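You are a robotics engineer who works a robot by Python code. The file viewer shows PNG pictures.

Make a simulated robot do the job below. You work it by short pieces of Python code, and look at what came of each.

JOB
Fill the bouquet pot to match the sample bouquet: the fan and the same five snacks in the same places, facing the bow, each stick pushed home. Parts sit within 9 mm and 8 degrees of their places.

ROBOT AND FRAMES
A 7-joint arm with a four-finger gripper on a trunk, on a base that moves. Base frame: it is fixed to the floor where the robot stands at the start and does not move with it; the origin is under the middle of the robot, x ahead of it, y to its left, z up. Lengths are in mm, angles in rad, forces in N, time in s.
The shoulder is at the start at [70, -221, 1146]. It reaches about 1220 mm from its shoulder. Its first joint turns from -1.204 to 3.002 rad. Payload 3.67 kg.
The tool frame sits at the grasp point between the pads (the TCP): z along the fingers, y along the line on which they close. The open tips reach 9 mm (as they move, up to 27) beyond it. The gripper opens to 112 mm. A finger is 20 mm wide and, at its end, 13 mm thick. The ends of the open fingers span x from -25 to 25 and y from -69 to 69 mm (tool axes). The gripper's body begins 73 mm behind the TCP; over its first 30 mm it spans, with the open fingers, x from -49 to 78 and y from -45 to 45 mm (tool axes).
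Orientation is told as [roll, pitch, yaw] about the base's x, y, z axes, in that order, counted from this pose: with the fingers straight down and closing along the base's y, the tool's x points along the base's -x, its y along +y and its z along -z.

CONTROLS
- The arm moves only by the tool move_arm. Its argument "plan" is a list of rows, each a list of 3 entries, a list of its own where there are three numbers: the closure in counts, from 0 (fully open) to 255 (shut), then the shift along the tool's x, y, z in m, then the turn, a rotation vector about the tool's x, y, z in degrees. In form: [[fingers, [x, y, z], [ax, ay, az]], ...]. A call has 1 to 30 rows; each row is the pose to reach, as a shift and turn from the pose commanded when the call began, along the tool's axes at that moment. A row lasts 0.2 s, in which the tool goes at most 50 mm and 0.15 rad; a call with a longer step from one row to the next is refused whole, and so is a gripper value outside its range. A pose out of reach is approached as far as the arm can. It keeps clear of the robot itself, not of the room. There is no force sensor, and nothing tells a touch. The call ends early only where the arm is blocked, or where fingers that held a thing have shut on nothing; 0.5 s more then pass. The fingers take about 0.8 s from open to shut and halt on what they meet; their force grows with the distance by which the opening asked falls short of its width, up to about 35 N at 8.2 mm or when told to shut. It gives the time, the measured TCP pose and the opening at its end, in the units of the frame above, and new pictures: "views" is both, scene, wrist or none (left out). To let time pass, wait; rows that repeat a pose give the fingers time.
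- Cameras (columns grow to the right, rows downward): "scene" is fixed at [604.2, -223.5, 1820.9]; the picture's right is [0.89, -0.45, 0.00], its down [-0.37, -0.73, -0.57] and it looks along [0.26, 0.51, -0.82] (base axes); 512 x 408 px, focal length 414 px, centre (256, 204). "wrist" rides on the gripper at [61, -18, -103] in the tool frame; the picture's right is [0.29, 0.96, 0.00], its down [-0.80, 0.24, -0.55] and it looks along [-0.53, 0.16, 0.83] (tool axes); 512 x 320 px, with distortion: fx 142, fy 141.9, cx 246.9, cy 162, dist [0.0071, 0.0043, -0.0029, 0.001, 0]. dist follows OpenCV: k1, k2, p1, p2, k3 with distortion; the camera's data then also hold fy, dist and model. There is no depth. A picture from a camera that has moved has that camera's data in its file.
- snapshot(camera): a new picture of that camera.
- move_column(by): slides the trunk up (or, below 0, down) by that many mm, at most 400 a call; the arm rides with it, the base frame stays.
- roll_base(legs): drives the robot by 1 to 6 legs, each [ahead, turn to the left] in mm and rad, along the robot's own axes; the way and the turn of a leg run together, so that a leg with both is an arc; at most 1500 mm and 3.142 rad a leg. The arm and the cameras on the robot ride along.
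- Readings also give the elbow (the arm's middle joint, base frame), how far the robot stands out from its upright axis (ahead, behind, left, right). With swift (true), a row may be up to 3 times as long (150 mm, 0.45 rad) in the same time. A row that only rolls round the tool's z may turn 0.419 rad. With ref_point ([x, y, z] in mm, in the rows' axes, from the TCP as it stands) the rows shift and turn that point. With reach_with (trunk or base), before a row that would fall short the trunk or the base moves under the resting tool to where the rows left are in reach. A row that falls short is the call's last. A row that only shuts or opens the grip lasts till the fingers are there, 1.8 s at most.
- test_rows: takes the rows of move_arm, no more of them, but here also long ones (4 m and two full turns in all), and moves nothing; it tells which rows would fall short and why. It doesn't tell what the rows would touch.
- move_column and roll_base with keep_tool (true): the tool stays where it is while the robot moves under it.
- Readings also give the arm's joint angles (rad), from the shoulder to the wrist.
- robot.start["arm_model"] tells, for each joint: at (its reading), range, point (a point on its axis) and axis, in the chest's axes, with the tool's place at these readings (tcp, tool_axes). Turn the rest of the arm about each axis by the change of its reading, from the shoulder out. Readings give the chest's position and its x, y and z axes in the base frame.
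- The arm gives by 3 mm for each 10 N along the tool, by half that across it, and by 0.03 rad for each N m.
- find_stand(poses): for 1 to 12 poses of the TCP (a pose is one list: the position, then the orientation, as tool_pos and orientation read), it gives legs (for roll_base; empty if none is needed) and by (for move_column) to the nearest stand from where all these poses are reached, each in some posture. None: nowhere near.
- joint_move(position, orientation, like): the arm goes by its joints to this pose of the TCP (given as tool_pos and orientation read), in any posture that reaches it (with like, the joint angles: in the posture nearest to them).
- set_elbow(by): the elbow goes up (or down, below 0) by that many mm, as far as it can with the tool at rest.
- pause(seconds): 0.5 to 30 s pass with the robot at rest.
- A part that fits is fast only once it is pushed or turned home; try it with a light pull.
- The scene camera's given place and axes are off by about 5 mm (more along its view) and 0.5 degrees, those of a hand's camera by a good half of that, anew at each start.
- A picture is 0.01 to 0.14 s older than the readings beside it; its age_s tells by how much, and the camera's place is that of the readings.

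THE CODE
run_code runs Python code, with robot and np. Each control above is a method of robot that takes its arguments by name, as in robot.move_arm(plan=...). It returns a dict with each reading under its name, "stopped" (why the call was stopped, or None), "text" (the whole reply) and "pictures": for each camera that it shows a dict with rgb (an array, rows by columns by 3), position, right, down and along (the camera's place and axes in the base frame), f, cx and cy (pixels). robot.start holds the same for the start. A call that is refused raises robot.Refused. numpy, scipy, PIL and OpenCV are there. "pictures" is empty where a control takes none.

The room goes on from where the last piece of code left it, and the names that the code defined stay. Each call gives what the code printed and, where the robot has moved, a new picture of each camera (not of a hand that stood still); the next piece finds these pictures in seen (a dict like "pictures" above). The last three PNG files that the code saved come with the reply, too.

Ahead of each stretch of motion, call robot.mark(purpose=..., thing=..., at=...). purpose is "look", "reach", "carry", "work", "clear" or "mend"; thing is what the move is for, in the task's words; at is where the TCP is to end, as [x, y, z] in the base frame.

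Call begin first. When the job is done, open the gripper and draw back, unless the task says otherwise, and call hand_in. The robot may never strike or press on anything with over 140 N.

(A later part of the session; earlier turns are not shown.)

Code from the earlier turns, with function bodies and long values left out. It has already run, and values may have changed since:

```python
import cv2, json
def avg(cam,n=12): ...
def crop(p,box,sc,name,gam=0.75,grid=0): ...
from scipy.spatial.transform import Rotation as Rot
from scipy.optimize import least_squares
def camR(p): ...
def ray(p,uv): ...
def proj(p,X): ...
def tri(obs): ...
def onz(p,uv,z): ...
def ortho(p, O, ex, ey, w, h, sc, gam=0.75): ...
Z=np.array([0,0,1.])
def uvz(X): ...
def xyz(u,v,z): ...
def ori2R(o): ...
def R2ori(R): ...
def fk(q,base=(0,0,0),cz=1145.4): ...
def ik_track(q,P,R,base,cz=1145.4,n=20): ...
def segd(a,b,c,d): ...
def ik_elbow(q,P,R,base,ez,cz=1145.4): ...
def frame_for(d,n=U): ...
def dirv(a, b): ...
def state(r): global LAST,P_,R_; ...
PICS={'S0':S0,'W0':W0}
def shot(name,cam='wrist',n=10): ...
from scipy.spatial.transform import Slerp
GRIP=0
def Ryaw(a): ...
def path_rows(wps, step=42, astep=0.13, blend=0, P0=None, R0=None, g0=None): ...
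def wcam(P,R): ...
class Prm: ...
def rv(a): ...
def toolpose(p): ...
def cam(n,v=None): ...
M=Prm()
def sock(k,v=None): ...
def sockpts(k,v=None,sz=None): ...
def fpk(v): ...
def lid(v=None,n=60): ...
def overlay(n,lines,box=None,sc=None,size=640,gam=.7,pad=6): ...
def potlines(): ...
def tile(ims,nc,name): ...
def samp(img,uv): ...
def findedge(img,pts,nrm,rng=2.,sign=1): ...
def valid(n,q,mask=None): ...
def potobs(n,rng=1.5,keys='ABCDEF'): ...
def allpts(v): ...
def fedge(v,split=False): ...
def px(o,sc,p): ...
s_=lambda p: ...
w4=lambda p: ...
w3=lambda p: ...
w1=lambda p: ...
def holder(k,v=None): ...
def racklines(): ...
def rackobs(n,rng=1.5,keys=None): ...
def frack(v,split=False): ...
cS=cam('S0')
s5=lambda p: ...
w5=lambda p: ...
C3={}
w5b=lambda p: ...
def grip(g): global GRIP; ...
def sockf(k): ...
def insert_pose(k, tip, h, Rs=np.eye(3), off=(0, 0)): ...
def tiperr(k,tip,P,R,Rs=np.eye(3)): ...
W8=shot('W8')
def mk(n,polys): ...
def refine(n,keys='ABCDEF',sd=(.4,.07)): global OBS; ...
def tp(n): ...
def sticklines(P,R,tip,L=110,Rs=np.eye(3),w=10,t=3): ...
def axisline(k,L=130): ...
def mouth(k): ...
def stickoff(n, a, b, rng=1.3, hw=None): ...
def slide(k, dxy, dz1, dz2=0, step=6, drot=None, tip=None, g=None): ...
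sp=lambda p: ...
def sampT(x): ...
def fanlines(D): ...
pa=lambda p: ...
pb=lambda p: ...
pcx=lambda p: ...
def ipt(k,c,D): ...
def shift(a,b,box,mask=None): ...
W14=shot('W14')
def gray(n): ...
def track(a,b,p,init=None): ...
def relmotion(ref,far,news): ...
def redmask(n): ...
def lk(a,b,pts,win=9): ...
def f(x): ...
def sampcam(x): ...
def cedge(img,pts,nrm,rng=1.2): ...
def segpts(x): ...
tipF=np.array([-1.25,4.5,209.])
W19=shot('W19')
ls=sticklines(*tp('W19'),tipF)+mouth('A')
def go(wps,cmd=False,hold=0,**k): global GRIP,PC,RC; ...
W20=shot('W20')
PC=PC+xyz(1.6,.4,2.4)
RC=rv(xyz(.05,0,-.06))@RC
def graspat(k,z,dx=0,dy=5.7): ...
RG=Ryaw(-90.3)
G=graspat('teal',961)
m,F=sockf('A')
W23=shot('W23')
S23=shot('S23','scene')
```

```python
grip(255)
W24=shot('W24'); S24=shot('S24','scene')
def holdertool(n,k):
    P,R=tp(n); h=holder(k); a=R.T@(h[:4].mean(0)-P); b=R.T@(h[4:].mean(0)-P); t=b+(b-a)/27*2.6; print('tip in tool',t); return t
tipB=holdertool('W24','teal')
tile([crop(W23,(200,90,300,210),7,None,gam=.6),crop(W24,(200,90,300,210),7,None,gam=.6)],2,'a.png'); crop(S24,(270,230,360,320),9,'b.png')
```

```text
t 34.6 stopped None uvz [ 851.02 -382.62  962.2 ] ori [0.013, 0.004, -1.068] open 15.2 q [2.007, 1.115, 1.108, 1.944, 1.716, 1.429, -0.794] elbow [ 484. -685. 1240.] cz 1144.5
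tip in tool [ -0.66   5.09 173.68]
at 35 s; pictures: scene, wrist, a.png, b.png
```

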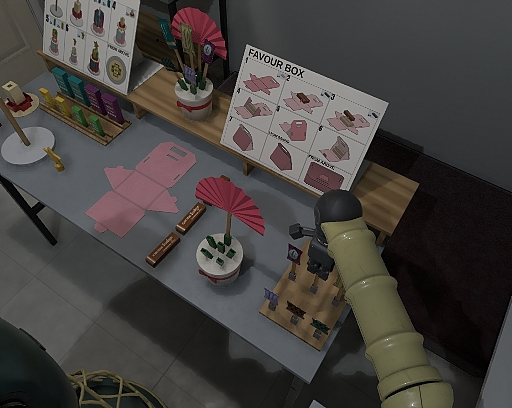

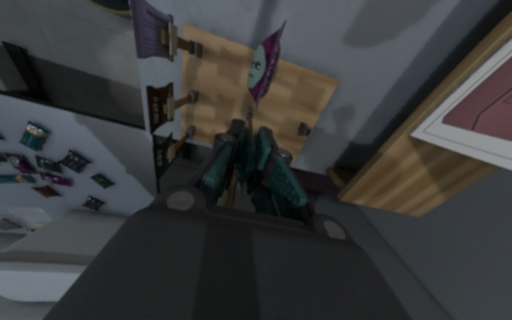

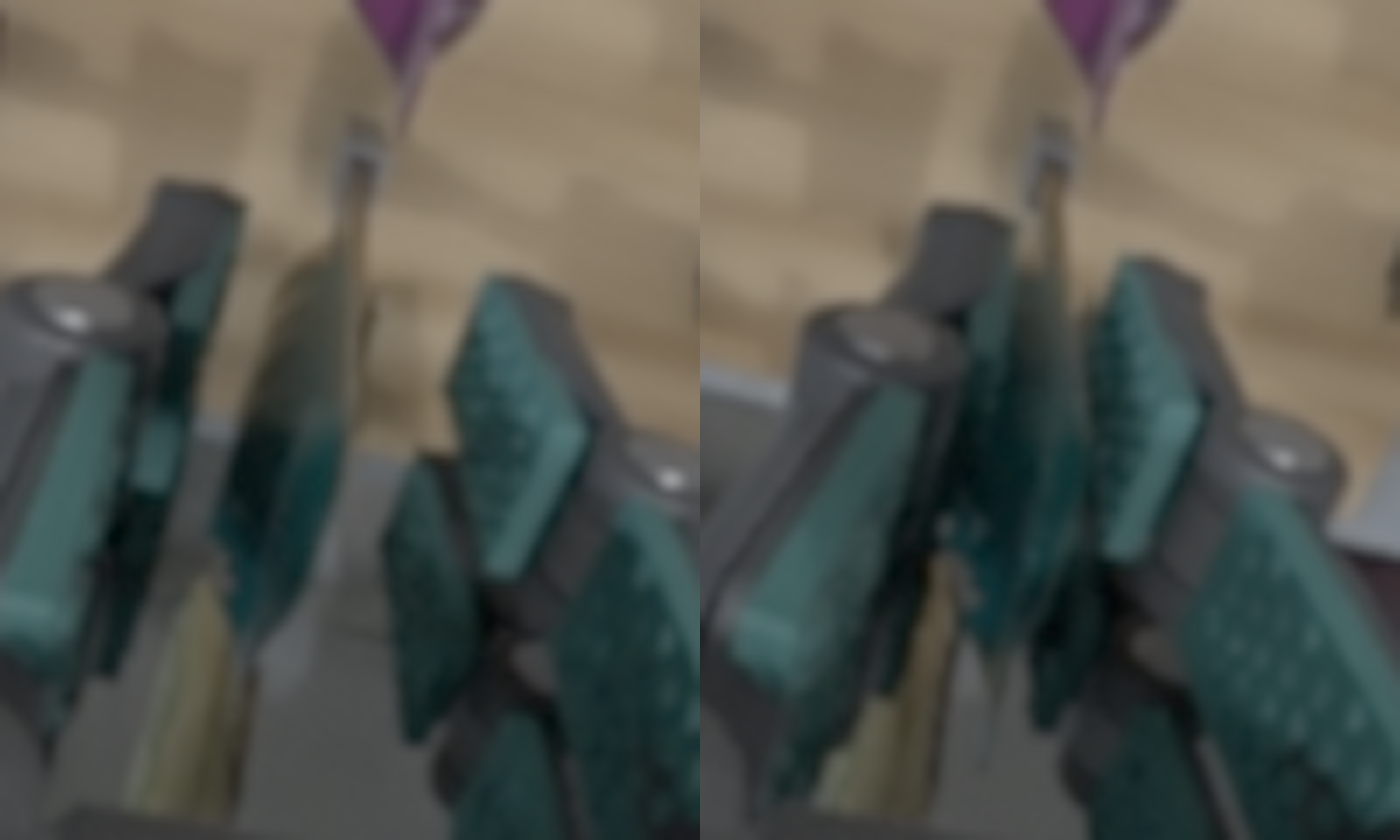

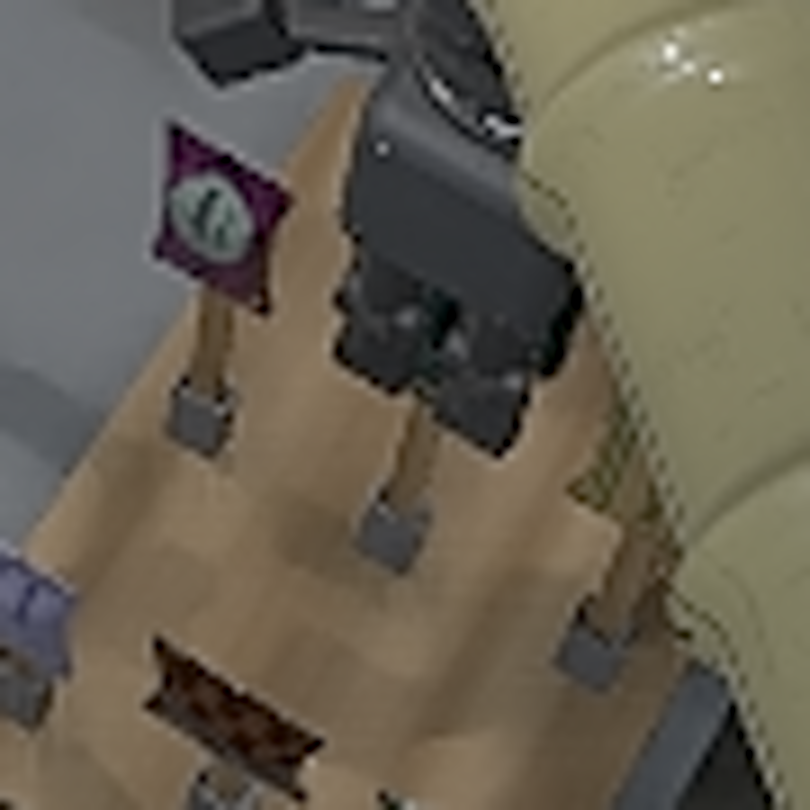

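```python
def unload(a,b):
    Pa,Ra=tp(a); Pb,Rb=tp(b); d=Pb-Pa; d[2]=0; return PC+d*.7, Rb@Ra.T@RC
def mid(Ra,Rb,t): return Slerp([0,1],Rot.from_matrix([Ra,Rb]))(t).as_matrix()
def check_path(rows,tip,P0,R0):
    for r in rows:
        P=P0+R0@np.array(r[1])*1000; R=R0@rv(r[2]); print(uvz(P).round(),uvz(P+R@tip).round())
P1,R1=unload('W23','W24')
tipB=np.array([-.5,4.3,173.2])
Pi,Ri=insert_pose('B',tipB,12); Pa,_=insert_pose('B',tipB,35)
wps=[(P1+Z*5,R1,255,10),(P1+Z*60,R1,255,25),(xyz(800,-365,1100),R1,255),(xyz(780,-300,1128),mid(R1,Ri,.15),255),(Pa,Ri,255),(Pi,Ri,255,15)]
check_path(path_rows(wps,P0=PC,R0=RC,blend=.6),tipB,PC,RC)
```

```text
[ 853. -382.  967.] [ 859. -383.  794.]
[ 853. -382.  987.] [ 860. -383.  814.]
[ 852. -382. 1012.] [ 859. -382.  839.]
[ 839. -378. 1042.] [ 846. -378.  868.]
[ 817. -370. 1075.] [ 823. -371.  902.]
[ 798. -354. 1103.] [ 805. -356.  930.]
[ 786. -320. 1119.] [ 793. -325.  946.]
[ 780. -281. 1126.] [ 787. -293.  953.]
[ 781. -241. 1123.] [ 787. -259.  951.]
[ 781. -200. 1120.] [ 787. -225.  949.]
[ 782. -159. 1117.] [ 787. -191.  947.]
[ 782. -118. 1114.] [ 787. -157.  945.]
[ 783.  -77. 1110.] [ 788. -123.  943.]
[ 783.  -49. 1104.] [788. -99. 938.]
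[ 783.  -49. 1092.] [ 788. -100.  926.]
[ 783.  -51. 1086.] [ 788. -102.  920.]
at 35 s; pictures: none, as the robot has not moved
```

```python
robot.mark(purpose='carry',thing='teal snack',at=list(insert_pose('B',tipB,-34)[0]))
go(wps,cmd=True,blend=.6)
W25=shot('W25'); S25=shot('S25','scene')
print(tiperr('B',tipB,*tp('W25')))
crop(W25,(180,40,320,180),7,'a.png',grid=10,gam=.6); crop(S25,(150,170,260,280),9,'b.png',grid=10)
```

```text
t 38.4 stopped None uvz [ 783.27  -49.1  1084.7 ] ori [0.004, -0.295, -1.06] open 14.8 q [2.142, 0.466, 1.234, 1.977, 1.96, 1.621, -0.201] elbow [ 653. -438. 1394.] cz 1144.4
16 rows; err [-0.04  1.7  -0.95] [ 0.1  -0.1  -0.11]
(array([  1.32,   0.32, -11.82]), array([-0.03,  0.08,  0.1 ]))
at 38 s; pictures: scene, wrist, a.png, b.png
```

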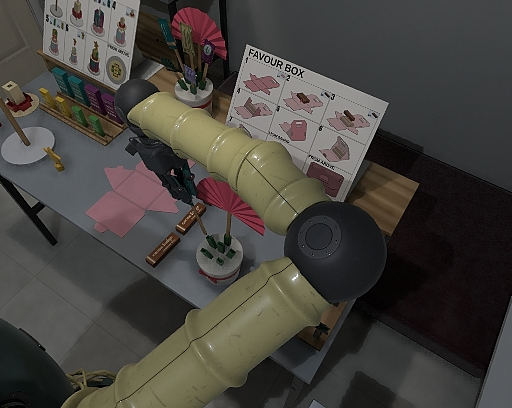

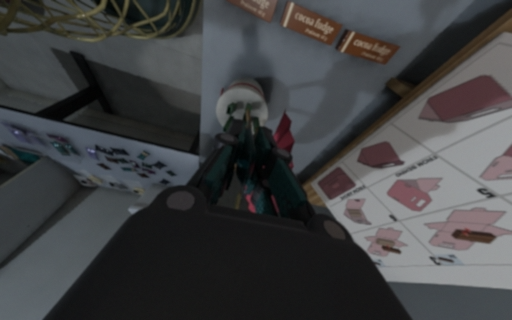

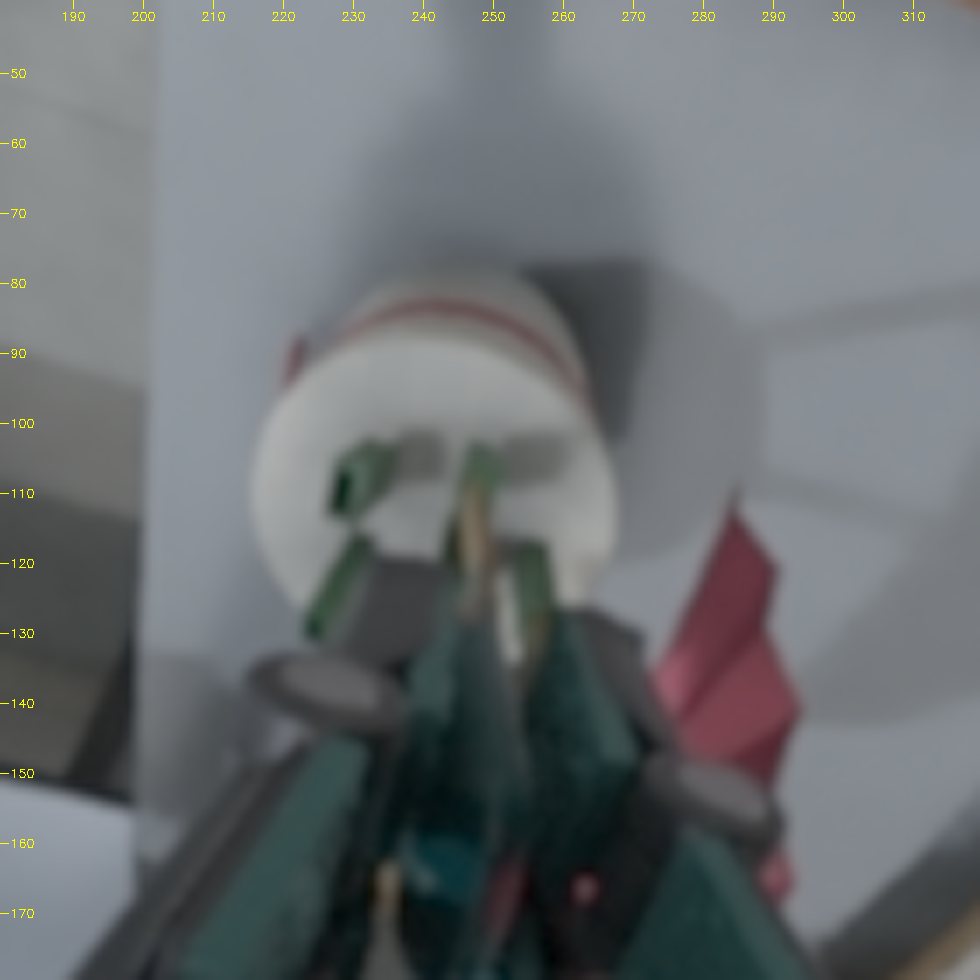

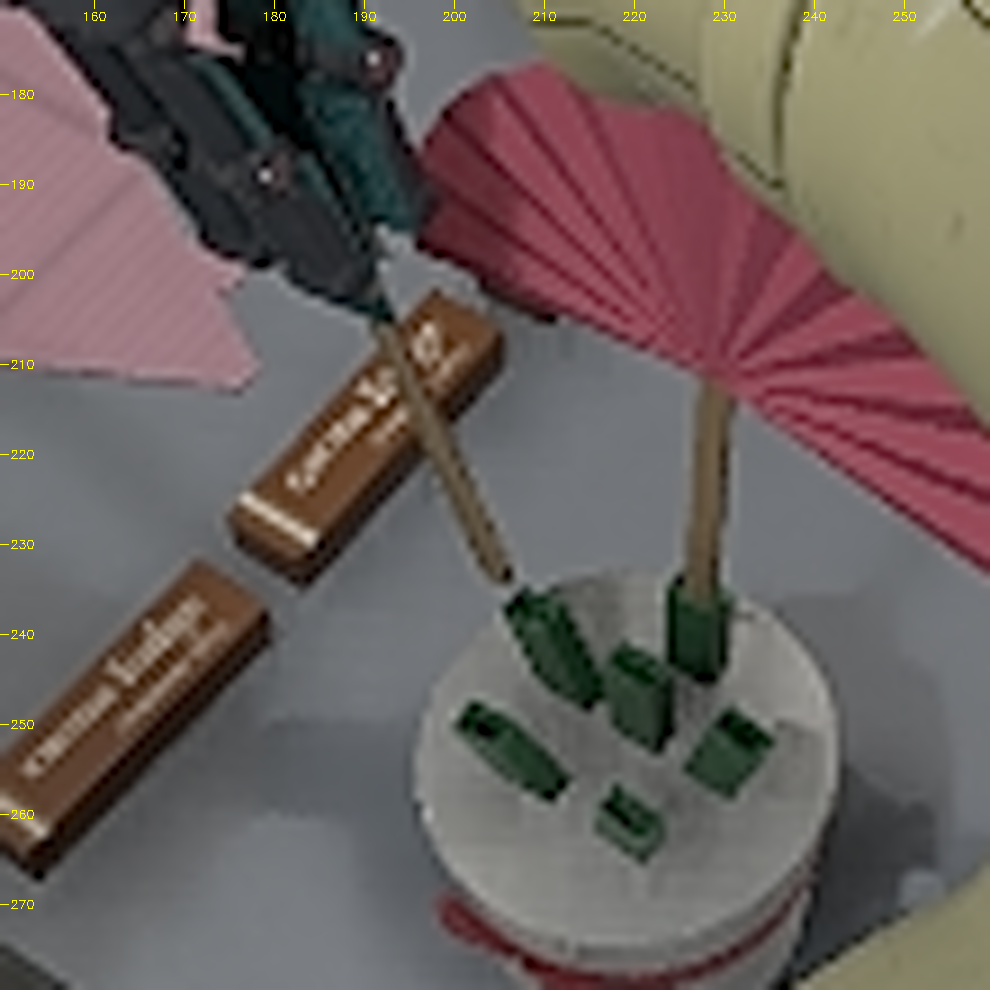

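```python
mk('W25',[[(0,320),(0,200),(190,150),(228,117),(242,117),(243,104),(253,104),(253,120),(275,125),(512,200),(512,320)]])
refine('W25','EF'); print(tiperr('B',tipB,*tp('W25')))
ls=sticklines(*tp('W25'),tipB,w=9.3,t=3)+mouth('B')
tile([overlay('W25',ls,size=900,gam=.55),overlay('S25',ls+axisline('B'),size=900)],2,'a.png')
m,F=sockf('B'); stickoff('S25',m-F[:,2]*22,m-F[:,2]*62,hw=1.3,rng=2)
tile([crop(W24,(225,100,275,180),12,None,gam=.5),crop(W25,(225,100,275,180),12,None,gam=.5)],2,'b.png')
```

```text
W25 34 0.18 [-0.46  0.43 -0.05 -0.01  0.07 -0.01]
(array([  2.11,   0.15, -11.95]), array([-0.04,  0.15,  0.09]))
S25 [-0.89  0.46] centre [4.03 3.9  3.76 3.75 3.49 3.36 3.23 3.34 3.09 2.59 2.83 2.33] width [7.56 8.8  8.03 9.01 8.99 8.22 8.44 8.18 8.16 8.63 8.12 8.1 ]
at 38 s; pictures: a.png, b.png
```

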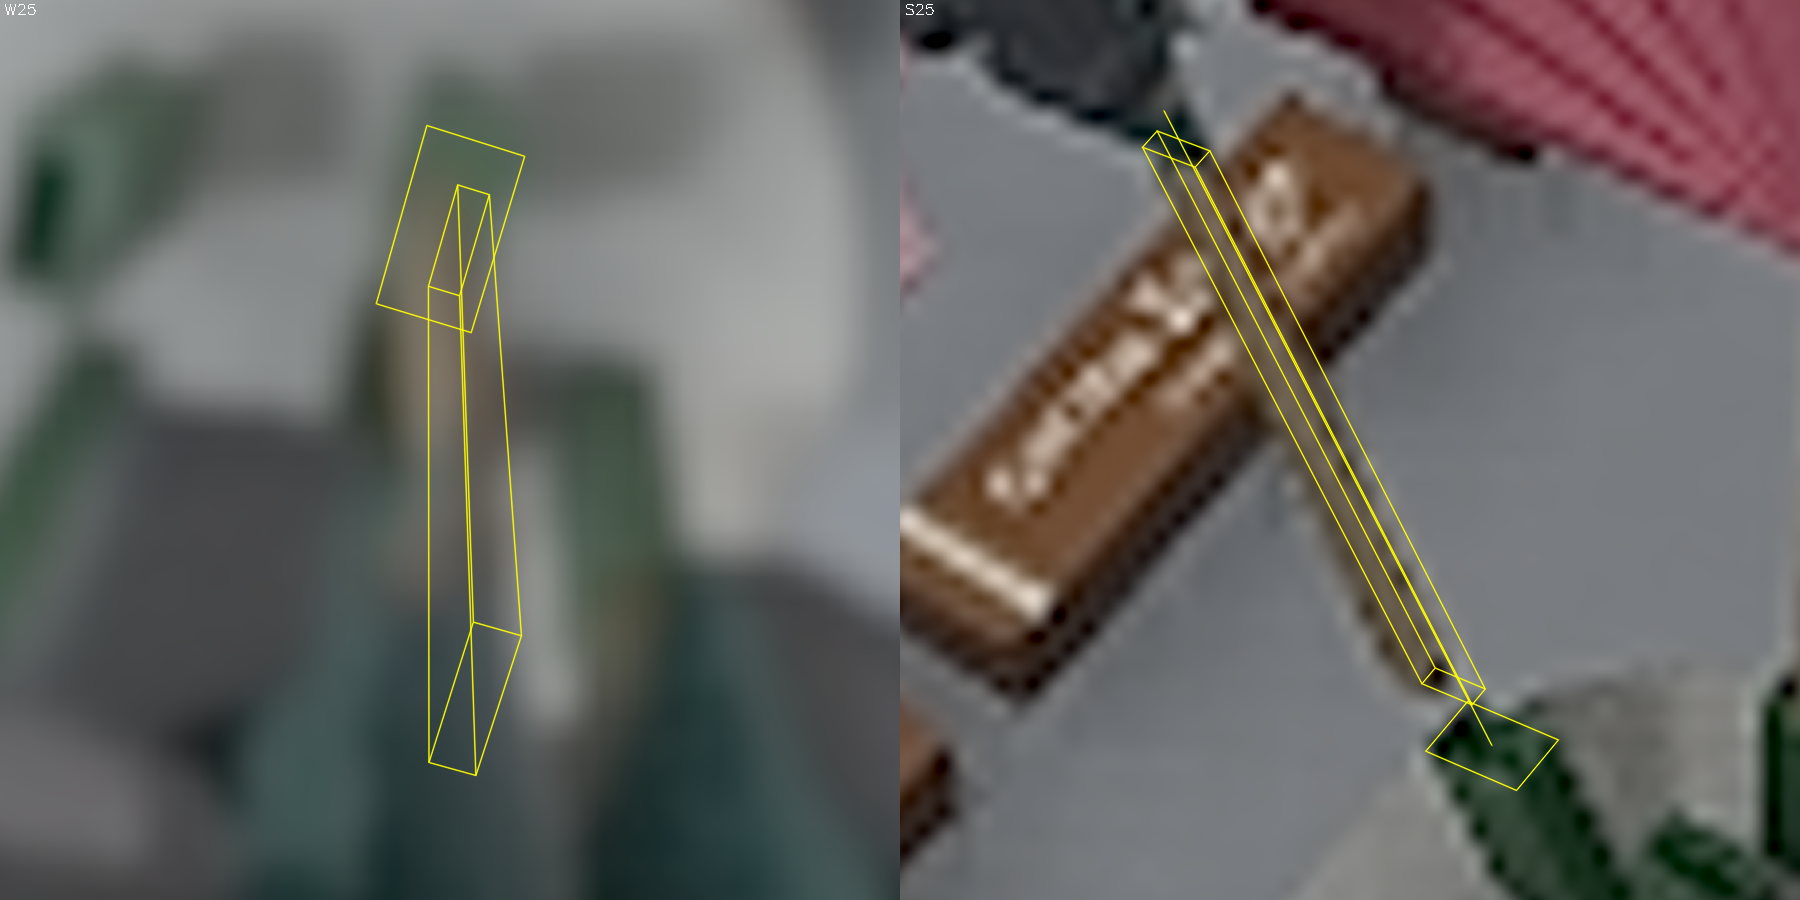

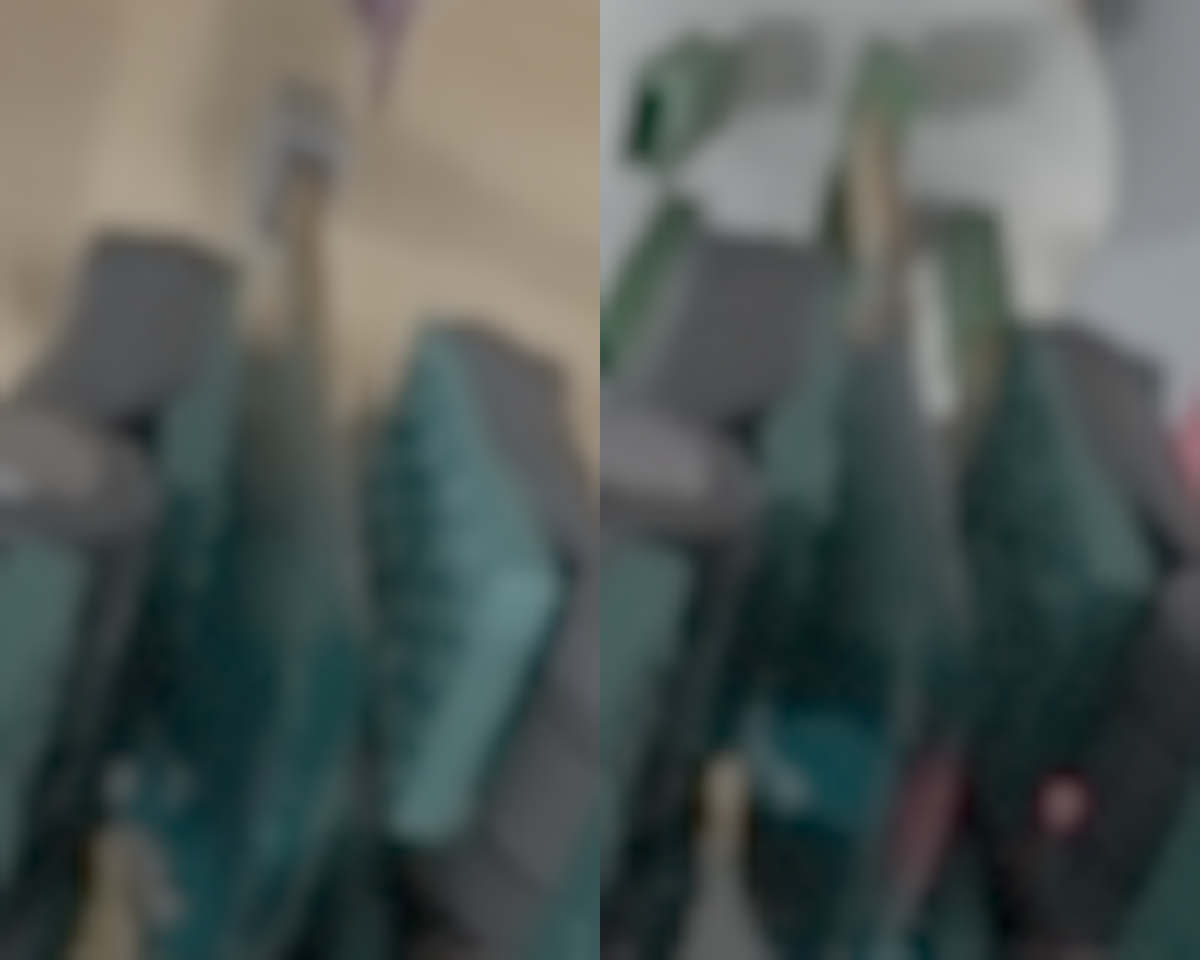

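```python
def stickR(tip,top):
    z=tip-top; z/=np.linalg.norm(z); y=np.array([0,1.,0]); y-=(y@z)*z; y/=np.linalg.norm(y); return np.stack([np.cross(y,z),y,z],1)
def jac(k,n,h):
    m,F=sockf(k); c=cam(n); X=m-F[:,2]*h; tg=(proj(c,X-F[:,2])-proj(c,X))[0]; l=np.linalg.norm(tg); tg/=l; nr=np.array([tg[1],-tg[0]]); s=np.linalg.norm(X-c['position'])/c['f']
    J=np.array([(proj(c,X+F[:,i])-proj(c,X))[0] for i in range(3)]); return J@nr*s,J@tg*s
print(jac('B','S25',20),jac('B','W25',20))
ims=[]
for tip in ([-.5,.8,173.2],[-1.5,.5,173.2]):
    tip=np.array(tip); Rs=stickR(tip,np.array([-.3,6,5])); P,R=tp('W25')
    ls=sticklines(P,R,tip,Rs=Rs,w=9.3,t=3,L=60)+mouth('B')
    ims+=[overlay('W25',ls,size=700,gam=.55),overlay('S25',ls,size=700)]
    stickoff('S25',P+R@(tip-Rs[:,2]*10),P+R@(tip-Rs[:,2]*55),hw=1.5); print(tiperr('B',tip,P,R,Rs))
tile(ims,2,'a.png')
```

```text
(array([ 0.52, -0.87,  0.  ]), array([ 0.62,  0.37, -0.71])) (array([0.34, 1.  , 0.  ]), array([-1.04,  0.34, -0.28]))
S25 [-0.9   0.43] centre [ 0.25  0.25  0.13  0.25 -0.12  0.25  0.12  0.12 -0.37 -0.12 -0.37 -0.12] width [7.56 8.55 8.28 9.   8.73 8.46 8.18 8.16 8.63 8.12 8.59 8.56]
(array([  2.11,  -3.35, -11.95]), array([1.73, 0.08, 0.09]))
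S25 [-0.9   0.43] centre [ 0.38  0.5   0.5   0.5   0.12  0.5   0.25  0.37 -0.12  0.12 -0.25  0.12] width [7.81 8.54 8.02 9.   8.72 7.95 8.43 8.16 8.63 8.11 8.34 9.05]
(array([  1.11,  -3.65, -11.94]), array([ 1.83, -0.26,  0.1 ]))
at 38 s; pictures: a.png
```

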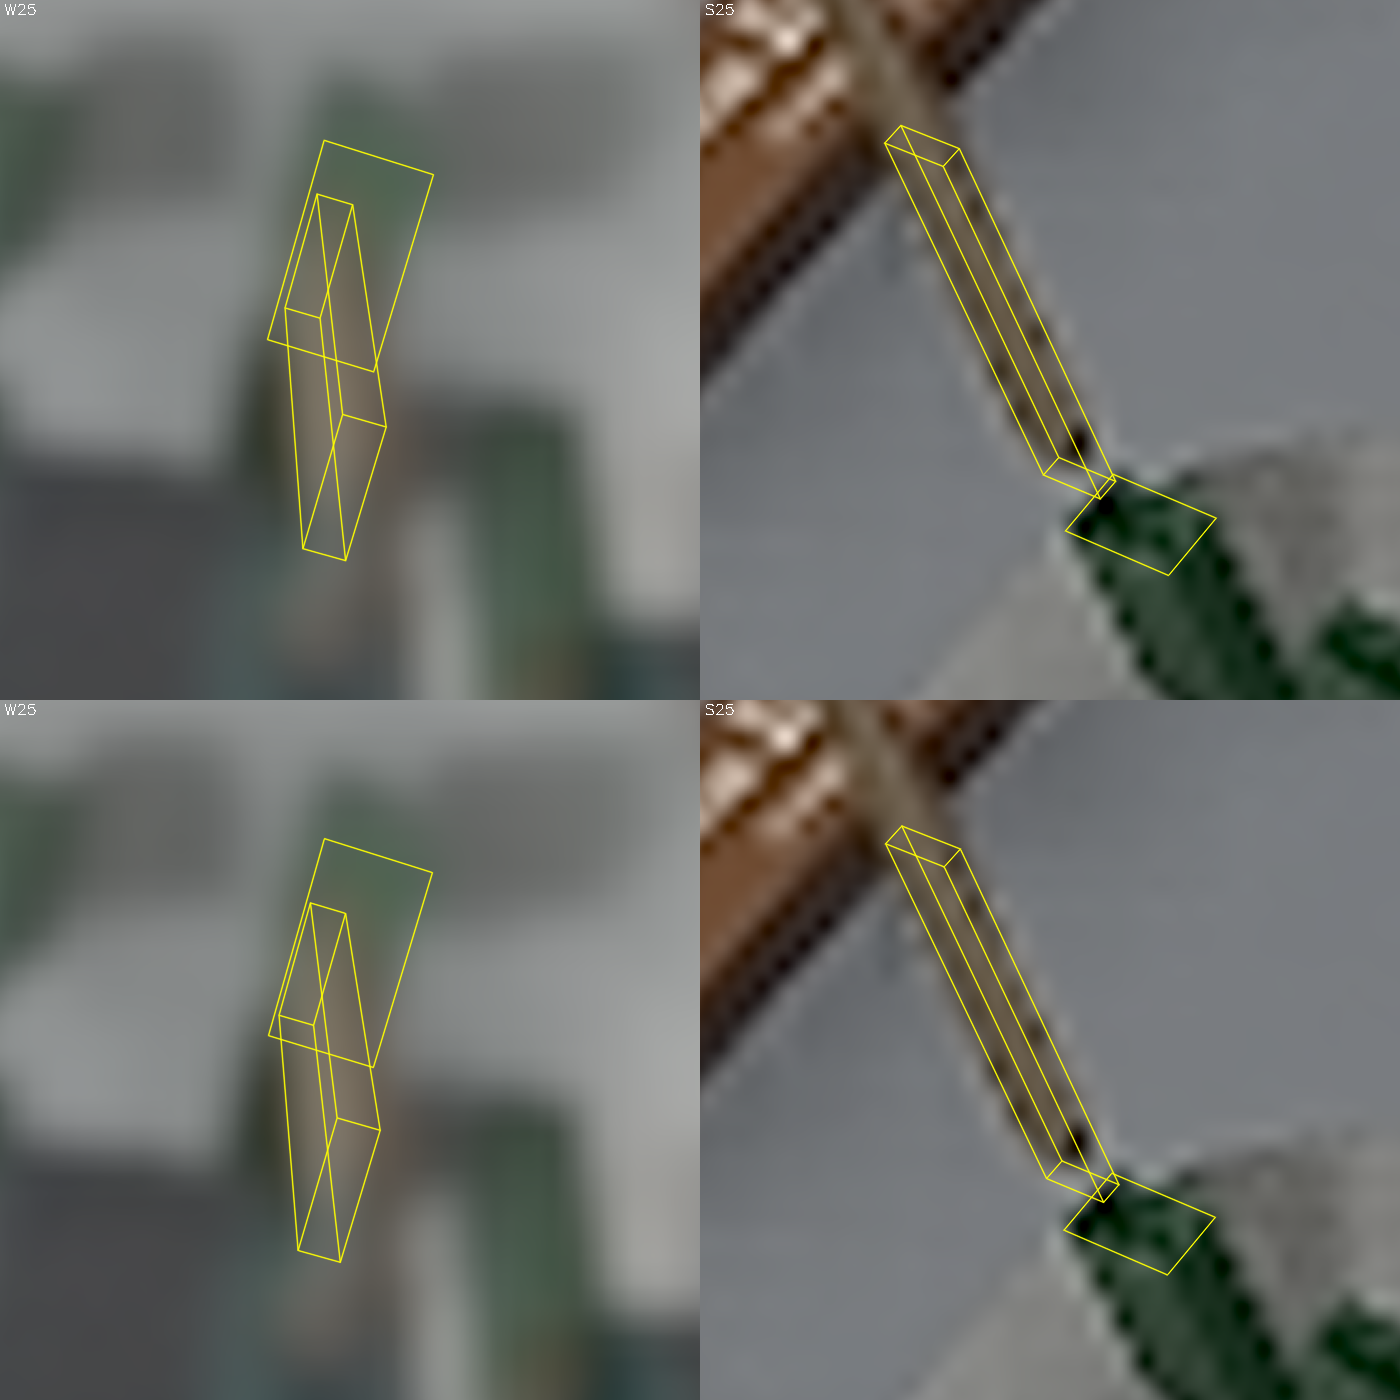

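```python
tipB=np.array([-.4,1.0,173.2]); RsB=stickR(tipB.copy(),np.array([-.3,6.3,5]))
slide('B',(-2.1,3.1),5,16,step=7,drot=(-1.8,0,0),tip=tipB)
W26=shot('W26'); S26=shot('S26','scene'); W26['mask']=W25['mask']; refine('W26','EF')
print(tiperr('B',tipB,*tp('W26'),RsB))
ls=sticklines(*tp('W26'),tipB,Rs=RsB,w=9.3,t=3,L=70)+mouth('B')
tile([overlay('W26',ls,size=800,gam=.55),overlay('S26',ls,size=800)],2,'a.png')
stickoff('S26',m-F[:,2]*15,m-F[:,2]*62,hw=1.5)
```

```text
t 39.7 stopped None uvz [ 781.1   -59.12 1065.8 ] ori [0.031, -0.299, -1.061] open 14.8 q [2.133, 0.48, 1.213, 2.014, 1.911, 1.593, -0.185] elbow [ 652. -442. 1391.] cz 1144.5
4 rows; err [ 0.06 -0.13 -0.27] [-0.13  0.14 -0.24]
W26 36 0.16 [ 0.24  1.32  0.17 -0.11  0.04 -0.01]
(array([-1.19, -0.02,  9.26]), array([ 0.15, -0.1 ,  0.15]))
S26 [-0.89  0.46] centre [-0.13 -0.38 -0.38 -0.5  -0.5  -0.75 -0.75 -0.74 -0.87 -0.74 -1.11 -0.86] width [8.36 7.83 8.31 8.03 8.51 8.49 8.46 8.44 8.66 8.88 8.12 9.08]
at 40 s; pictures: scene, wrist, a.png
```

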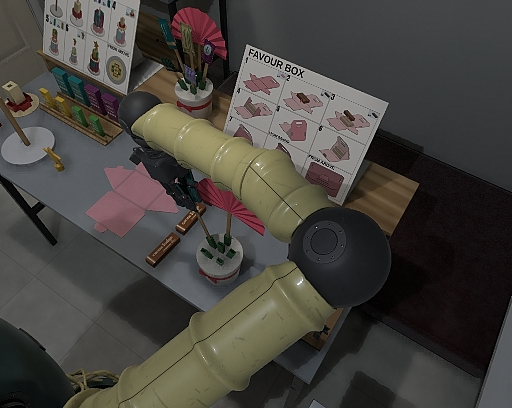

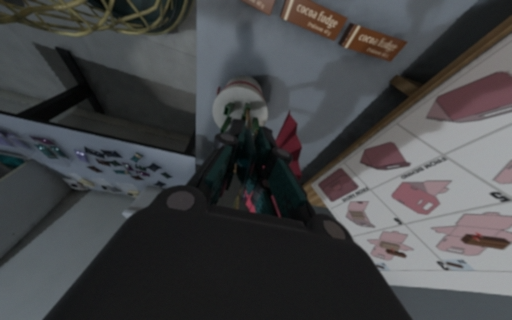

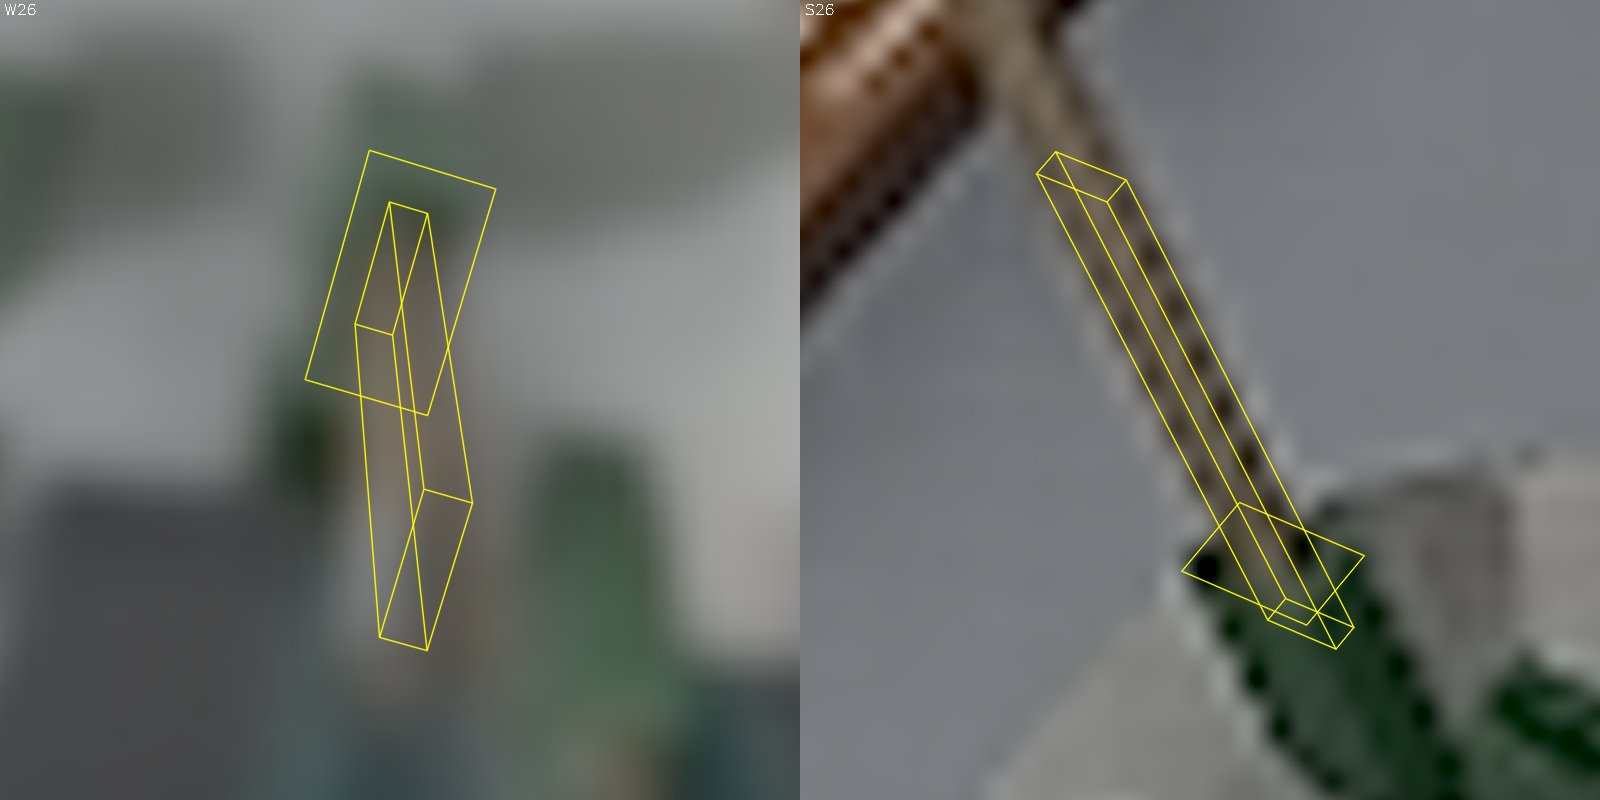

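```python
def press(k,dxy,dist,drot=None,tip=None,hold=2):
    m,F=sockf(k); R=RC; P=PC+F@np.array([dxy[0],dxy[1],0])
    if drot is not None: R=F@rv(drot)@F.T@RC; P=P+RC@tip-R@tip
    return go([(P+F[:,2]*(dist-14),R,GRIP,9),(P+F[:,2]*dist,R,GRIP,6)],cmd=True,hold=hold)
robot.mark(purpose='work',thing='teal snack',at=list(insert_pose('B',tipB,-34,RsB)[0]))
press('B',(.7,0),31,drot=(-.4,0,0),tip=tipB)
W27=shot('W27'); S27=shot('S27','scene'); W27['mask']=W25['mask']; refine('W27','EF')
print(tiperr('B',tipB,*tp('W27'),RsB)); print('pot',shift('S0','S27',(198,246,240,268)))
relmotion('W27','W25',['W26'])
tile([crop(W26,(210,80,290,190),8,None,gam=.5),crop(W27,(210,80,290,190),8,None,gam=.5)],2,'b.png'); crop(S27,(150,170,260,280),8,'a.png')
```

```text
t 41.2 stopped None uvz [ 781.07  -66.1  1042.1 ] ori [0.041, -0.293, -1.063] open 14.8 q [2.114, 0.49, 1.187, 2.04, 1.869, 1.559, -0.168] elbow [ 655. -451. 1381.] cz 1145.5
7 rows; err [1.17 1.3  5.93] [ 0.21 -0.03 -0.3 ]
W27 29 0.19 [-1.04  1.19 -0.2  -0.02  0.09  0.  ]
(array([ 0.72,  0.72, 33.25]), array([-0.37,  0.29,  0.28]))
pot [0.   0.01 1.12]
W27 -> W26 117 tool shift [ -0.82   2.22 -24.36] turn [ 0.57 -0.24 -0.15] res 0.087
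at 41 s; pictures: scene, wrist, b.png, a.png
```

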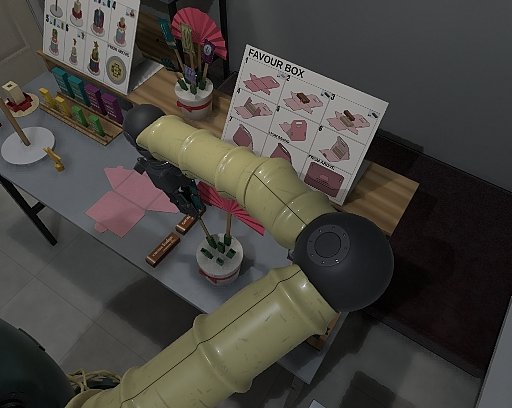

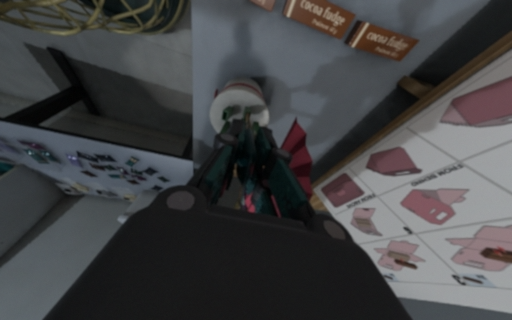

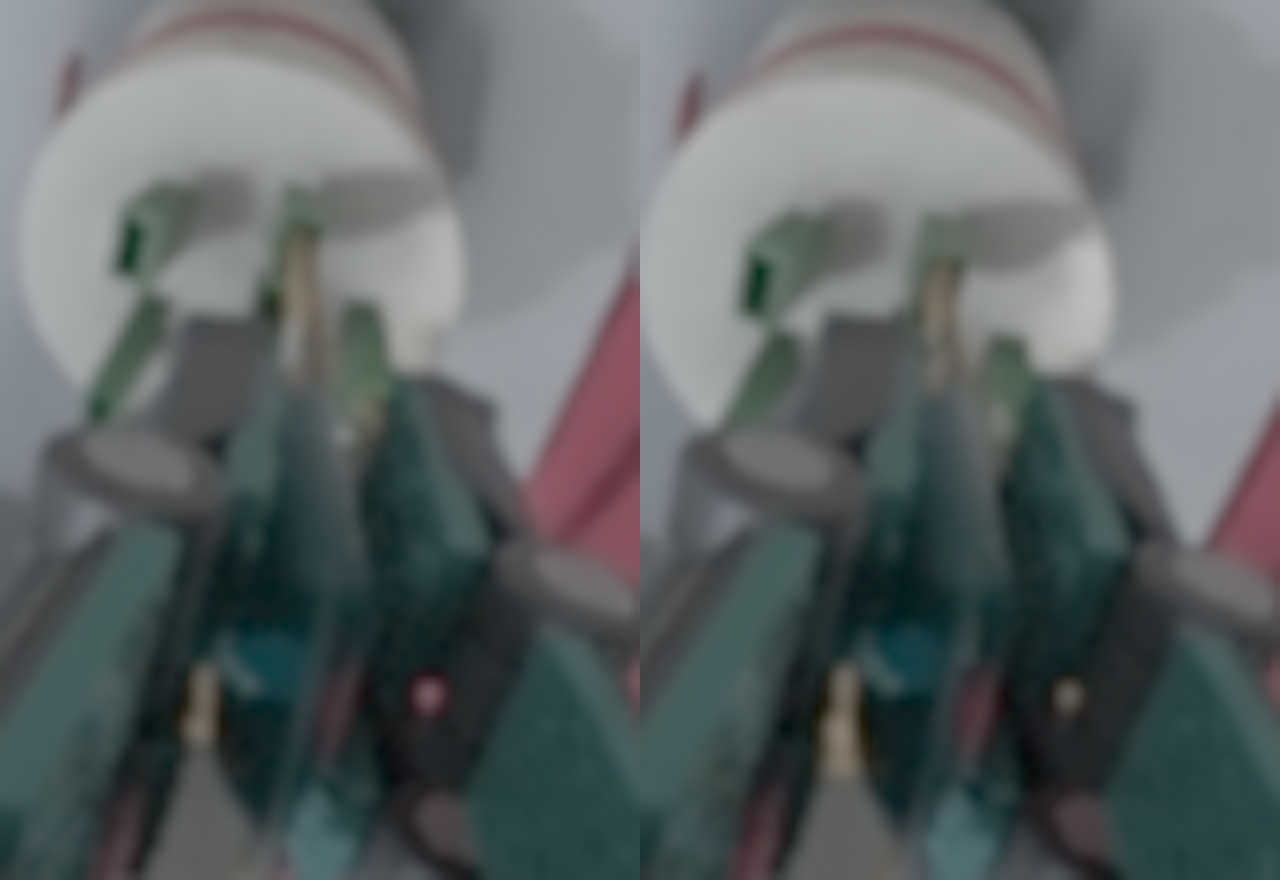

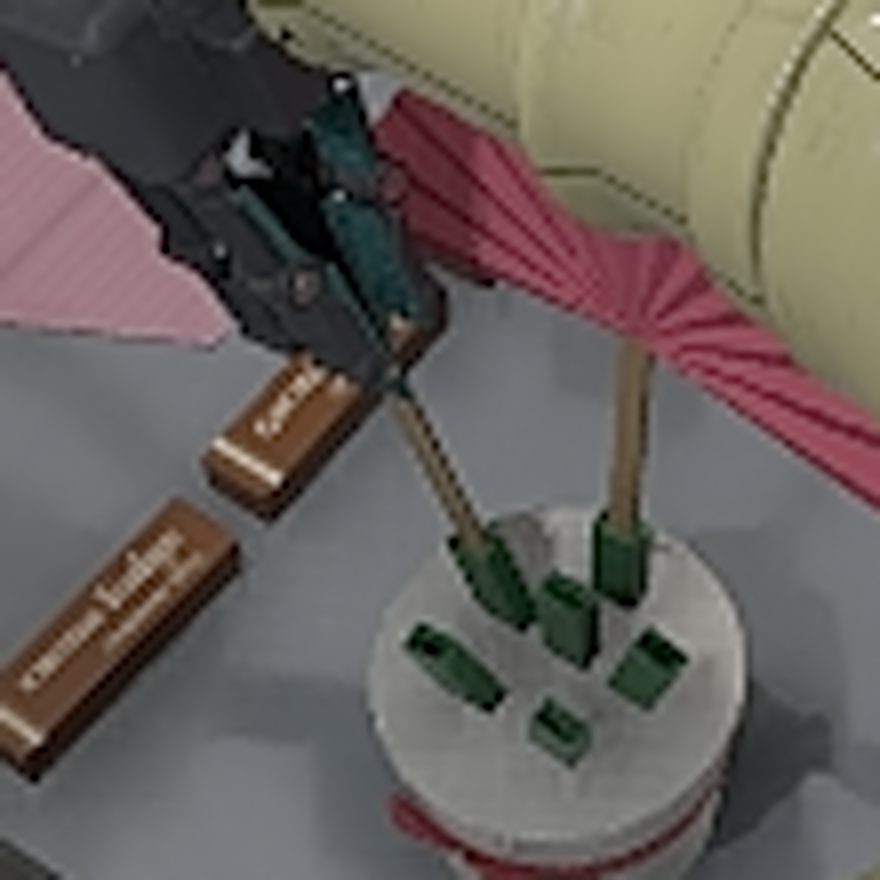

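```python
go([(PC-F[:,2]*7.6,RC,255,5)],cmd=True,hold=3)
W28=shot('W28'); S28=shot('S28','scene')
relmotion('W27','W25',['W28']); print(tiperr('B',tipB,*tp('W28'),RsB))
```

```text
t 42.3 stopped None uvz [ 780.21  -64.58 1044.8 ] ori [0.042, -0.289, -1.063] open 14.8 q [2.117, 0.49, 1.189, 2.04, 1.873, 1.559, -0.169] elbow [ 657. -451. 1383.] cz 1146.7
5 rows; err [0.32 0.6  1.36] [ 0.44 -0.08 -0.28]
W27 -> W28 117 tool shift [-0.23 -0.07 -1.71] turn [0.01 0.13 0.01] res 0.038
(array([ 0.02,  0.26, 31.55]), array([-0.37,  0.39,  0.29]))
at 42 s; pictures: scene, wrist
```

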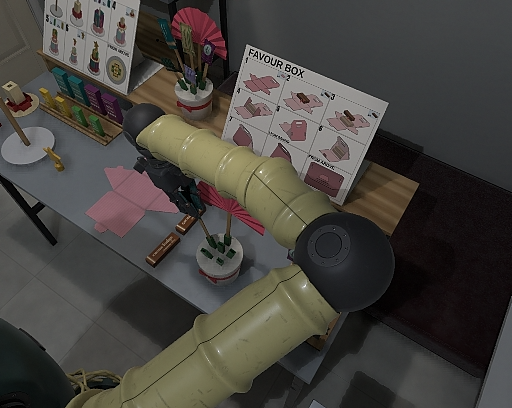

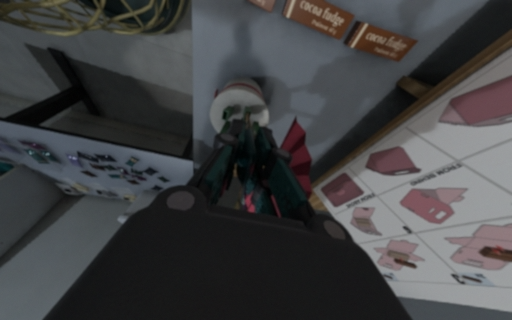

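```python
crop(W23,(176,20,216,64),20,'a.png',grid=5,gam=.6); crop(W23,(292,68,348,144),14,'b.png',grid=5,gam=.6); crop(S23,(255,298,325,353),16,'c.png',grid=5,gam=.6)
```

```text
at 42 s; pictures: a.png, b.png, c.png
```

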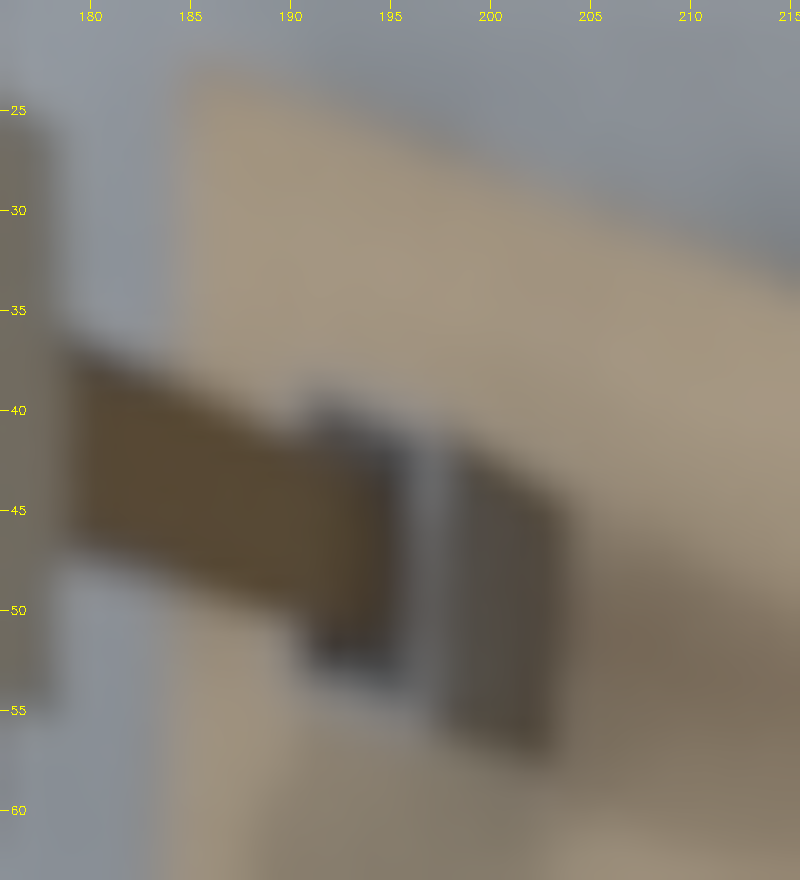

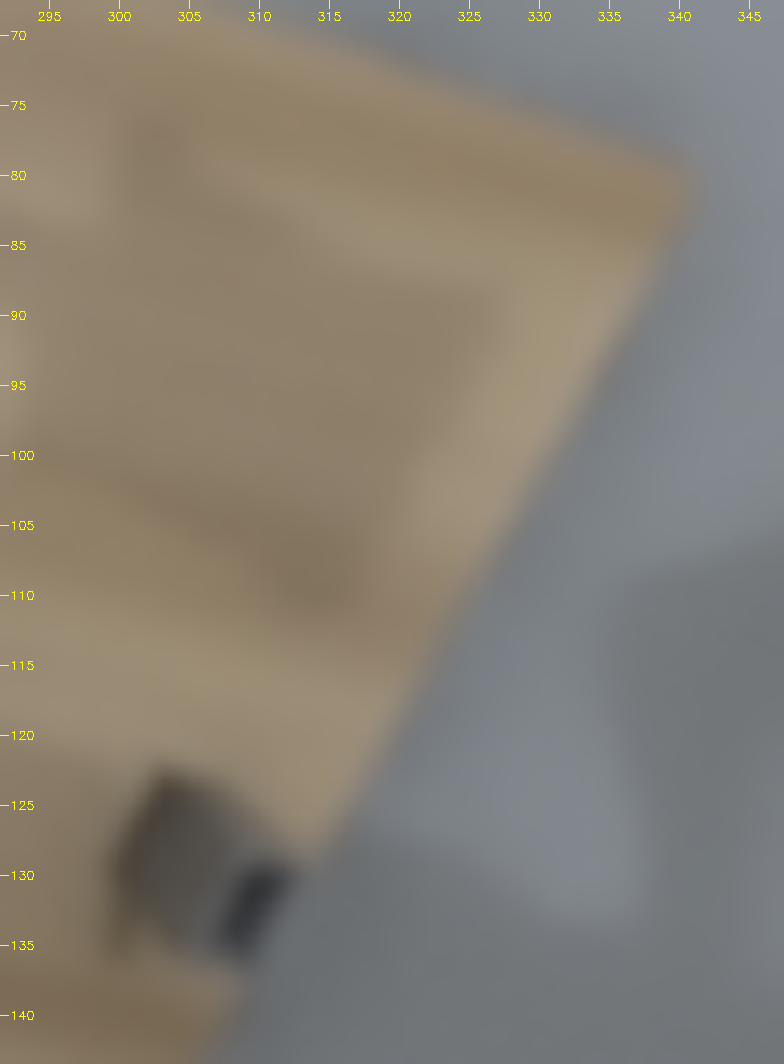

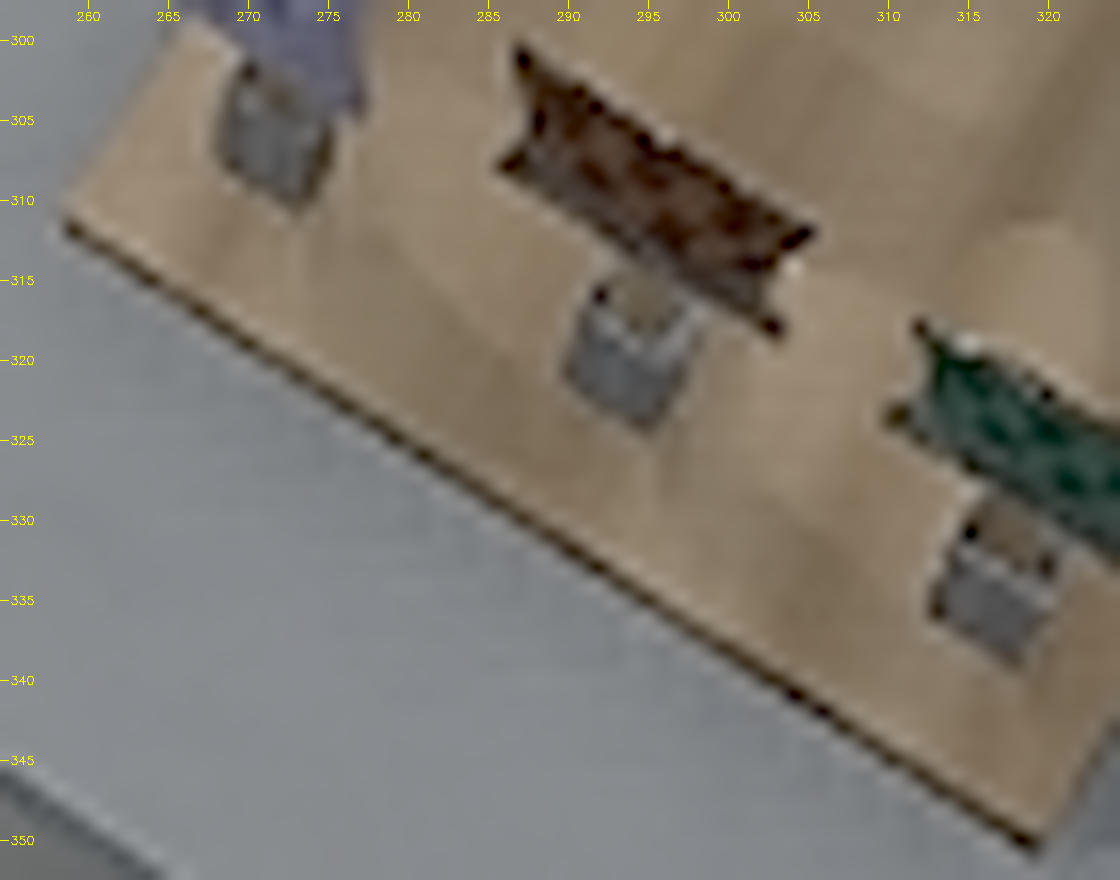

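```python
c23=cam('W23'); wa=lambda p:(c23,px((176,20),20,p)); wb=lambda p:(c23,px((292,68),14,p)); sc_=lambda p:(cS,px((255,298),16,p))
for n,o in dict(c1=[sc_((62,210)),w3((358,240)),wa((185,52))],c4=[s_((413,266)),w4((970,325)),wb((712,165))]).items():
    X,e=tri(o); print(n,uvz(X),e)
def f(x):
    v=dict(M.v); v['rack']=np.r_[x[:3],M.v['rack'][3]]; v['rg']=np.r_[M.v['rg'][:3],x[3:6]]; e=[]
    for k,i,o in [('lil',0,wa((290,368))),('lil',1,wa((455,425))),('lil',2,wa((440,738))),('lil',3,wa((285,695))),('lil',5,wa((578,495))),('lil',6,wa((560,775))),('fan',4,wb((160,765))),('fan',7,wb((105,868))),('brown',4,sc_((558,380))),('brown',7,sc_((648,440))),('grn',4,sc_((925,612))),('grn',7,sc_((1022,672))),('lil',4,sc_((212,162))),('lil',7,sc_((302,218)))]:
        e+=list(proj(o[0],holder(k,v)[i])[0]-o[1])
    return e
r=least_squares(f,[859,-382,787,33,9.5,17]); print(r.x,r.fun.std(),np.sqrt(np.diag(np.linalg.inv(r.jac.T@r.jac)))*r.fun.std())
ims=[]
for n,w,tip,Rs in [('S7','W7',np.array([1.9,4.7,207]),np.eye(3)),('S8','W8',np.array([2.2,4.7,207]),np.eye(3)),('S25','W25',tipB,RsB)]:
    P,R=tp(w); R2=R@Rs; o=ortho(cam(n),P+R@tip,-R2[:,0],-R2[:,2],(-14,14),(-15,30),16,.6).copy(); cv2.line(o,(0,480),(448,480),(255,255,0)); cv2.line(o,(224,0),(224,720),(255,255,0)); ims.append(o)
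tile(ims,3,'a.png')
```

```text
c1 [ 735.24 -291.44  786.59] [array([ 0.05, -0.27]), array([-0.36, -0.2 ]), array([0.24, 0.54])]
c4 [ 996.61 -291.52  783.87] [array([-0.69, -0.16]), array([0.27, 0.08]), array([-0.81,  1.25])]
[ 859.39 -382.11  786.69   34.98    9.95   17.13] 0.32099056569603485 [0.22 0.13 0.82 1.43 0.38 0.26]
at 42 s; pictures: a.png
```

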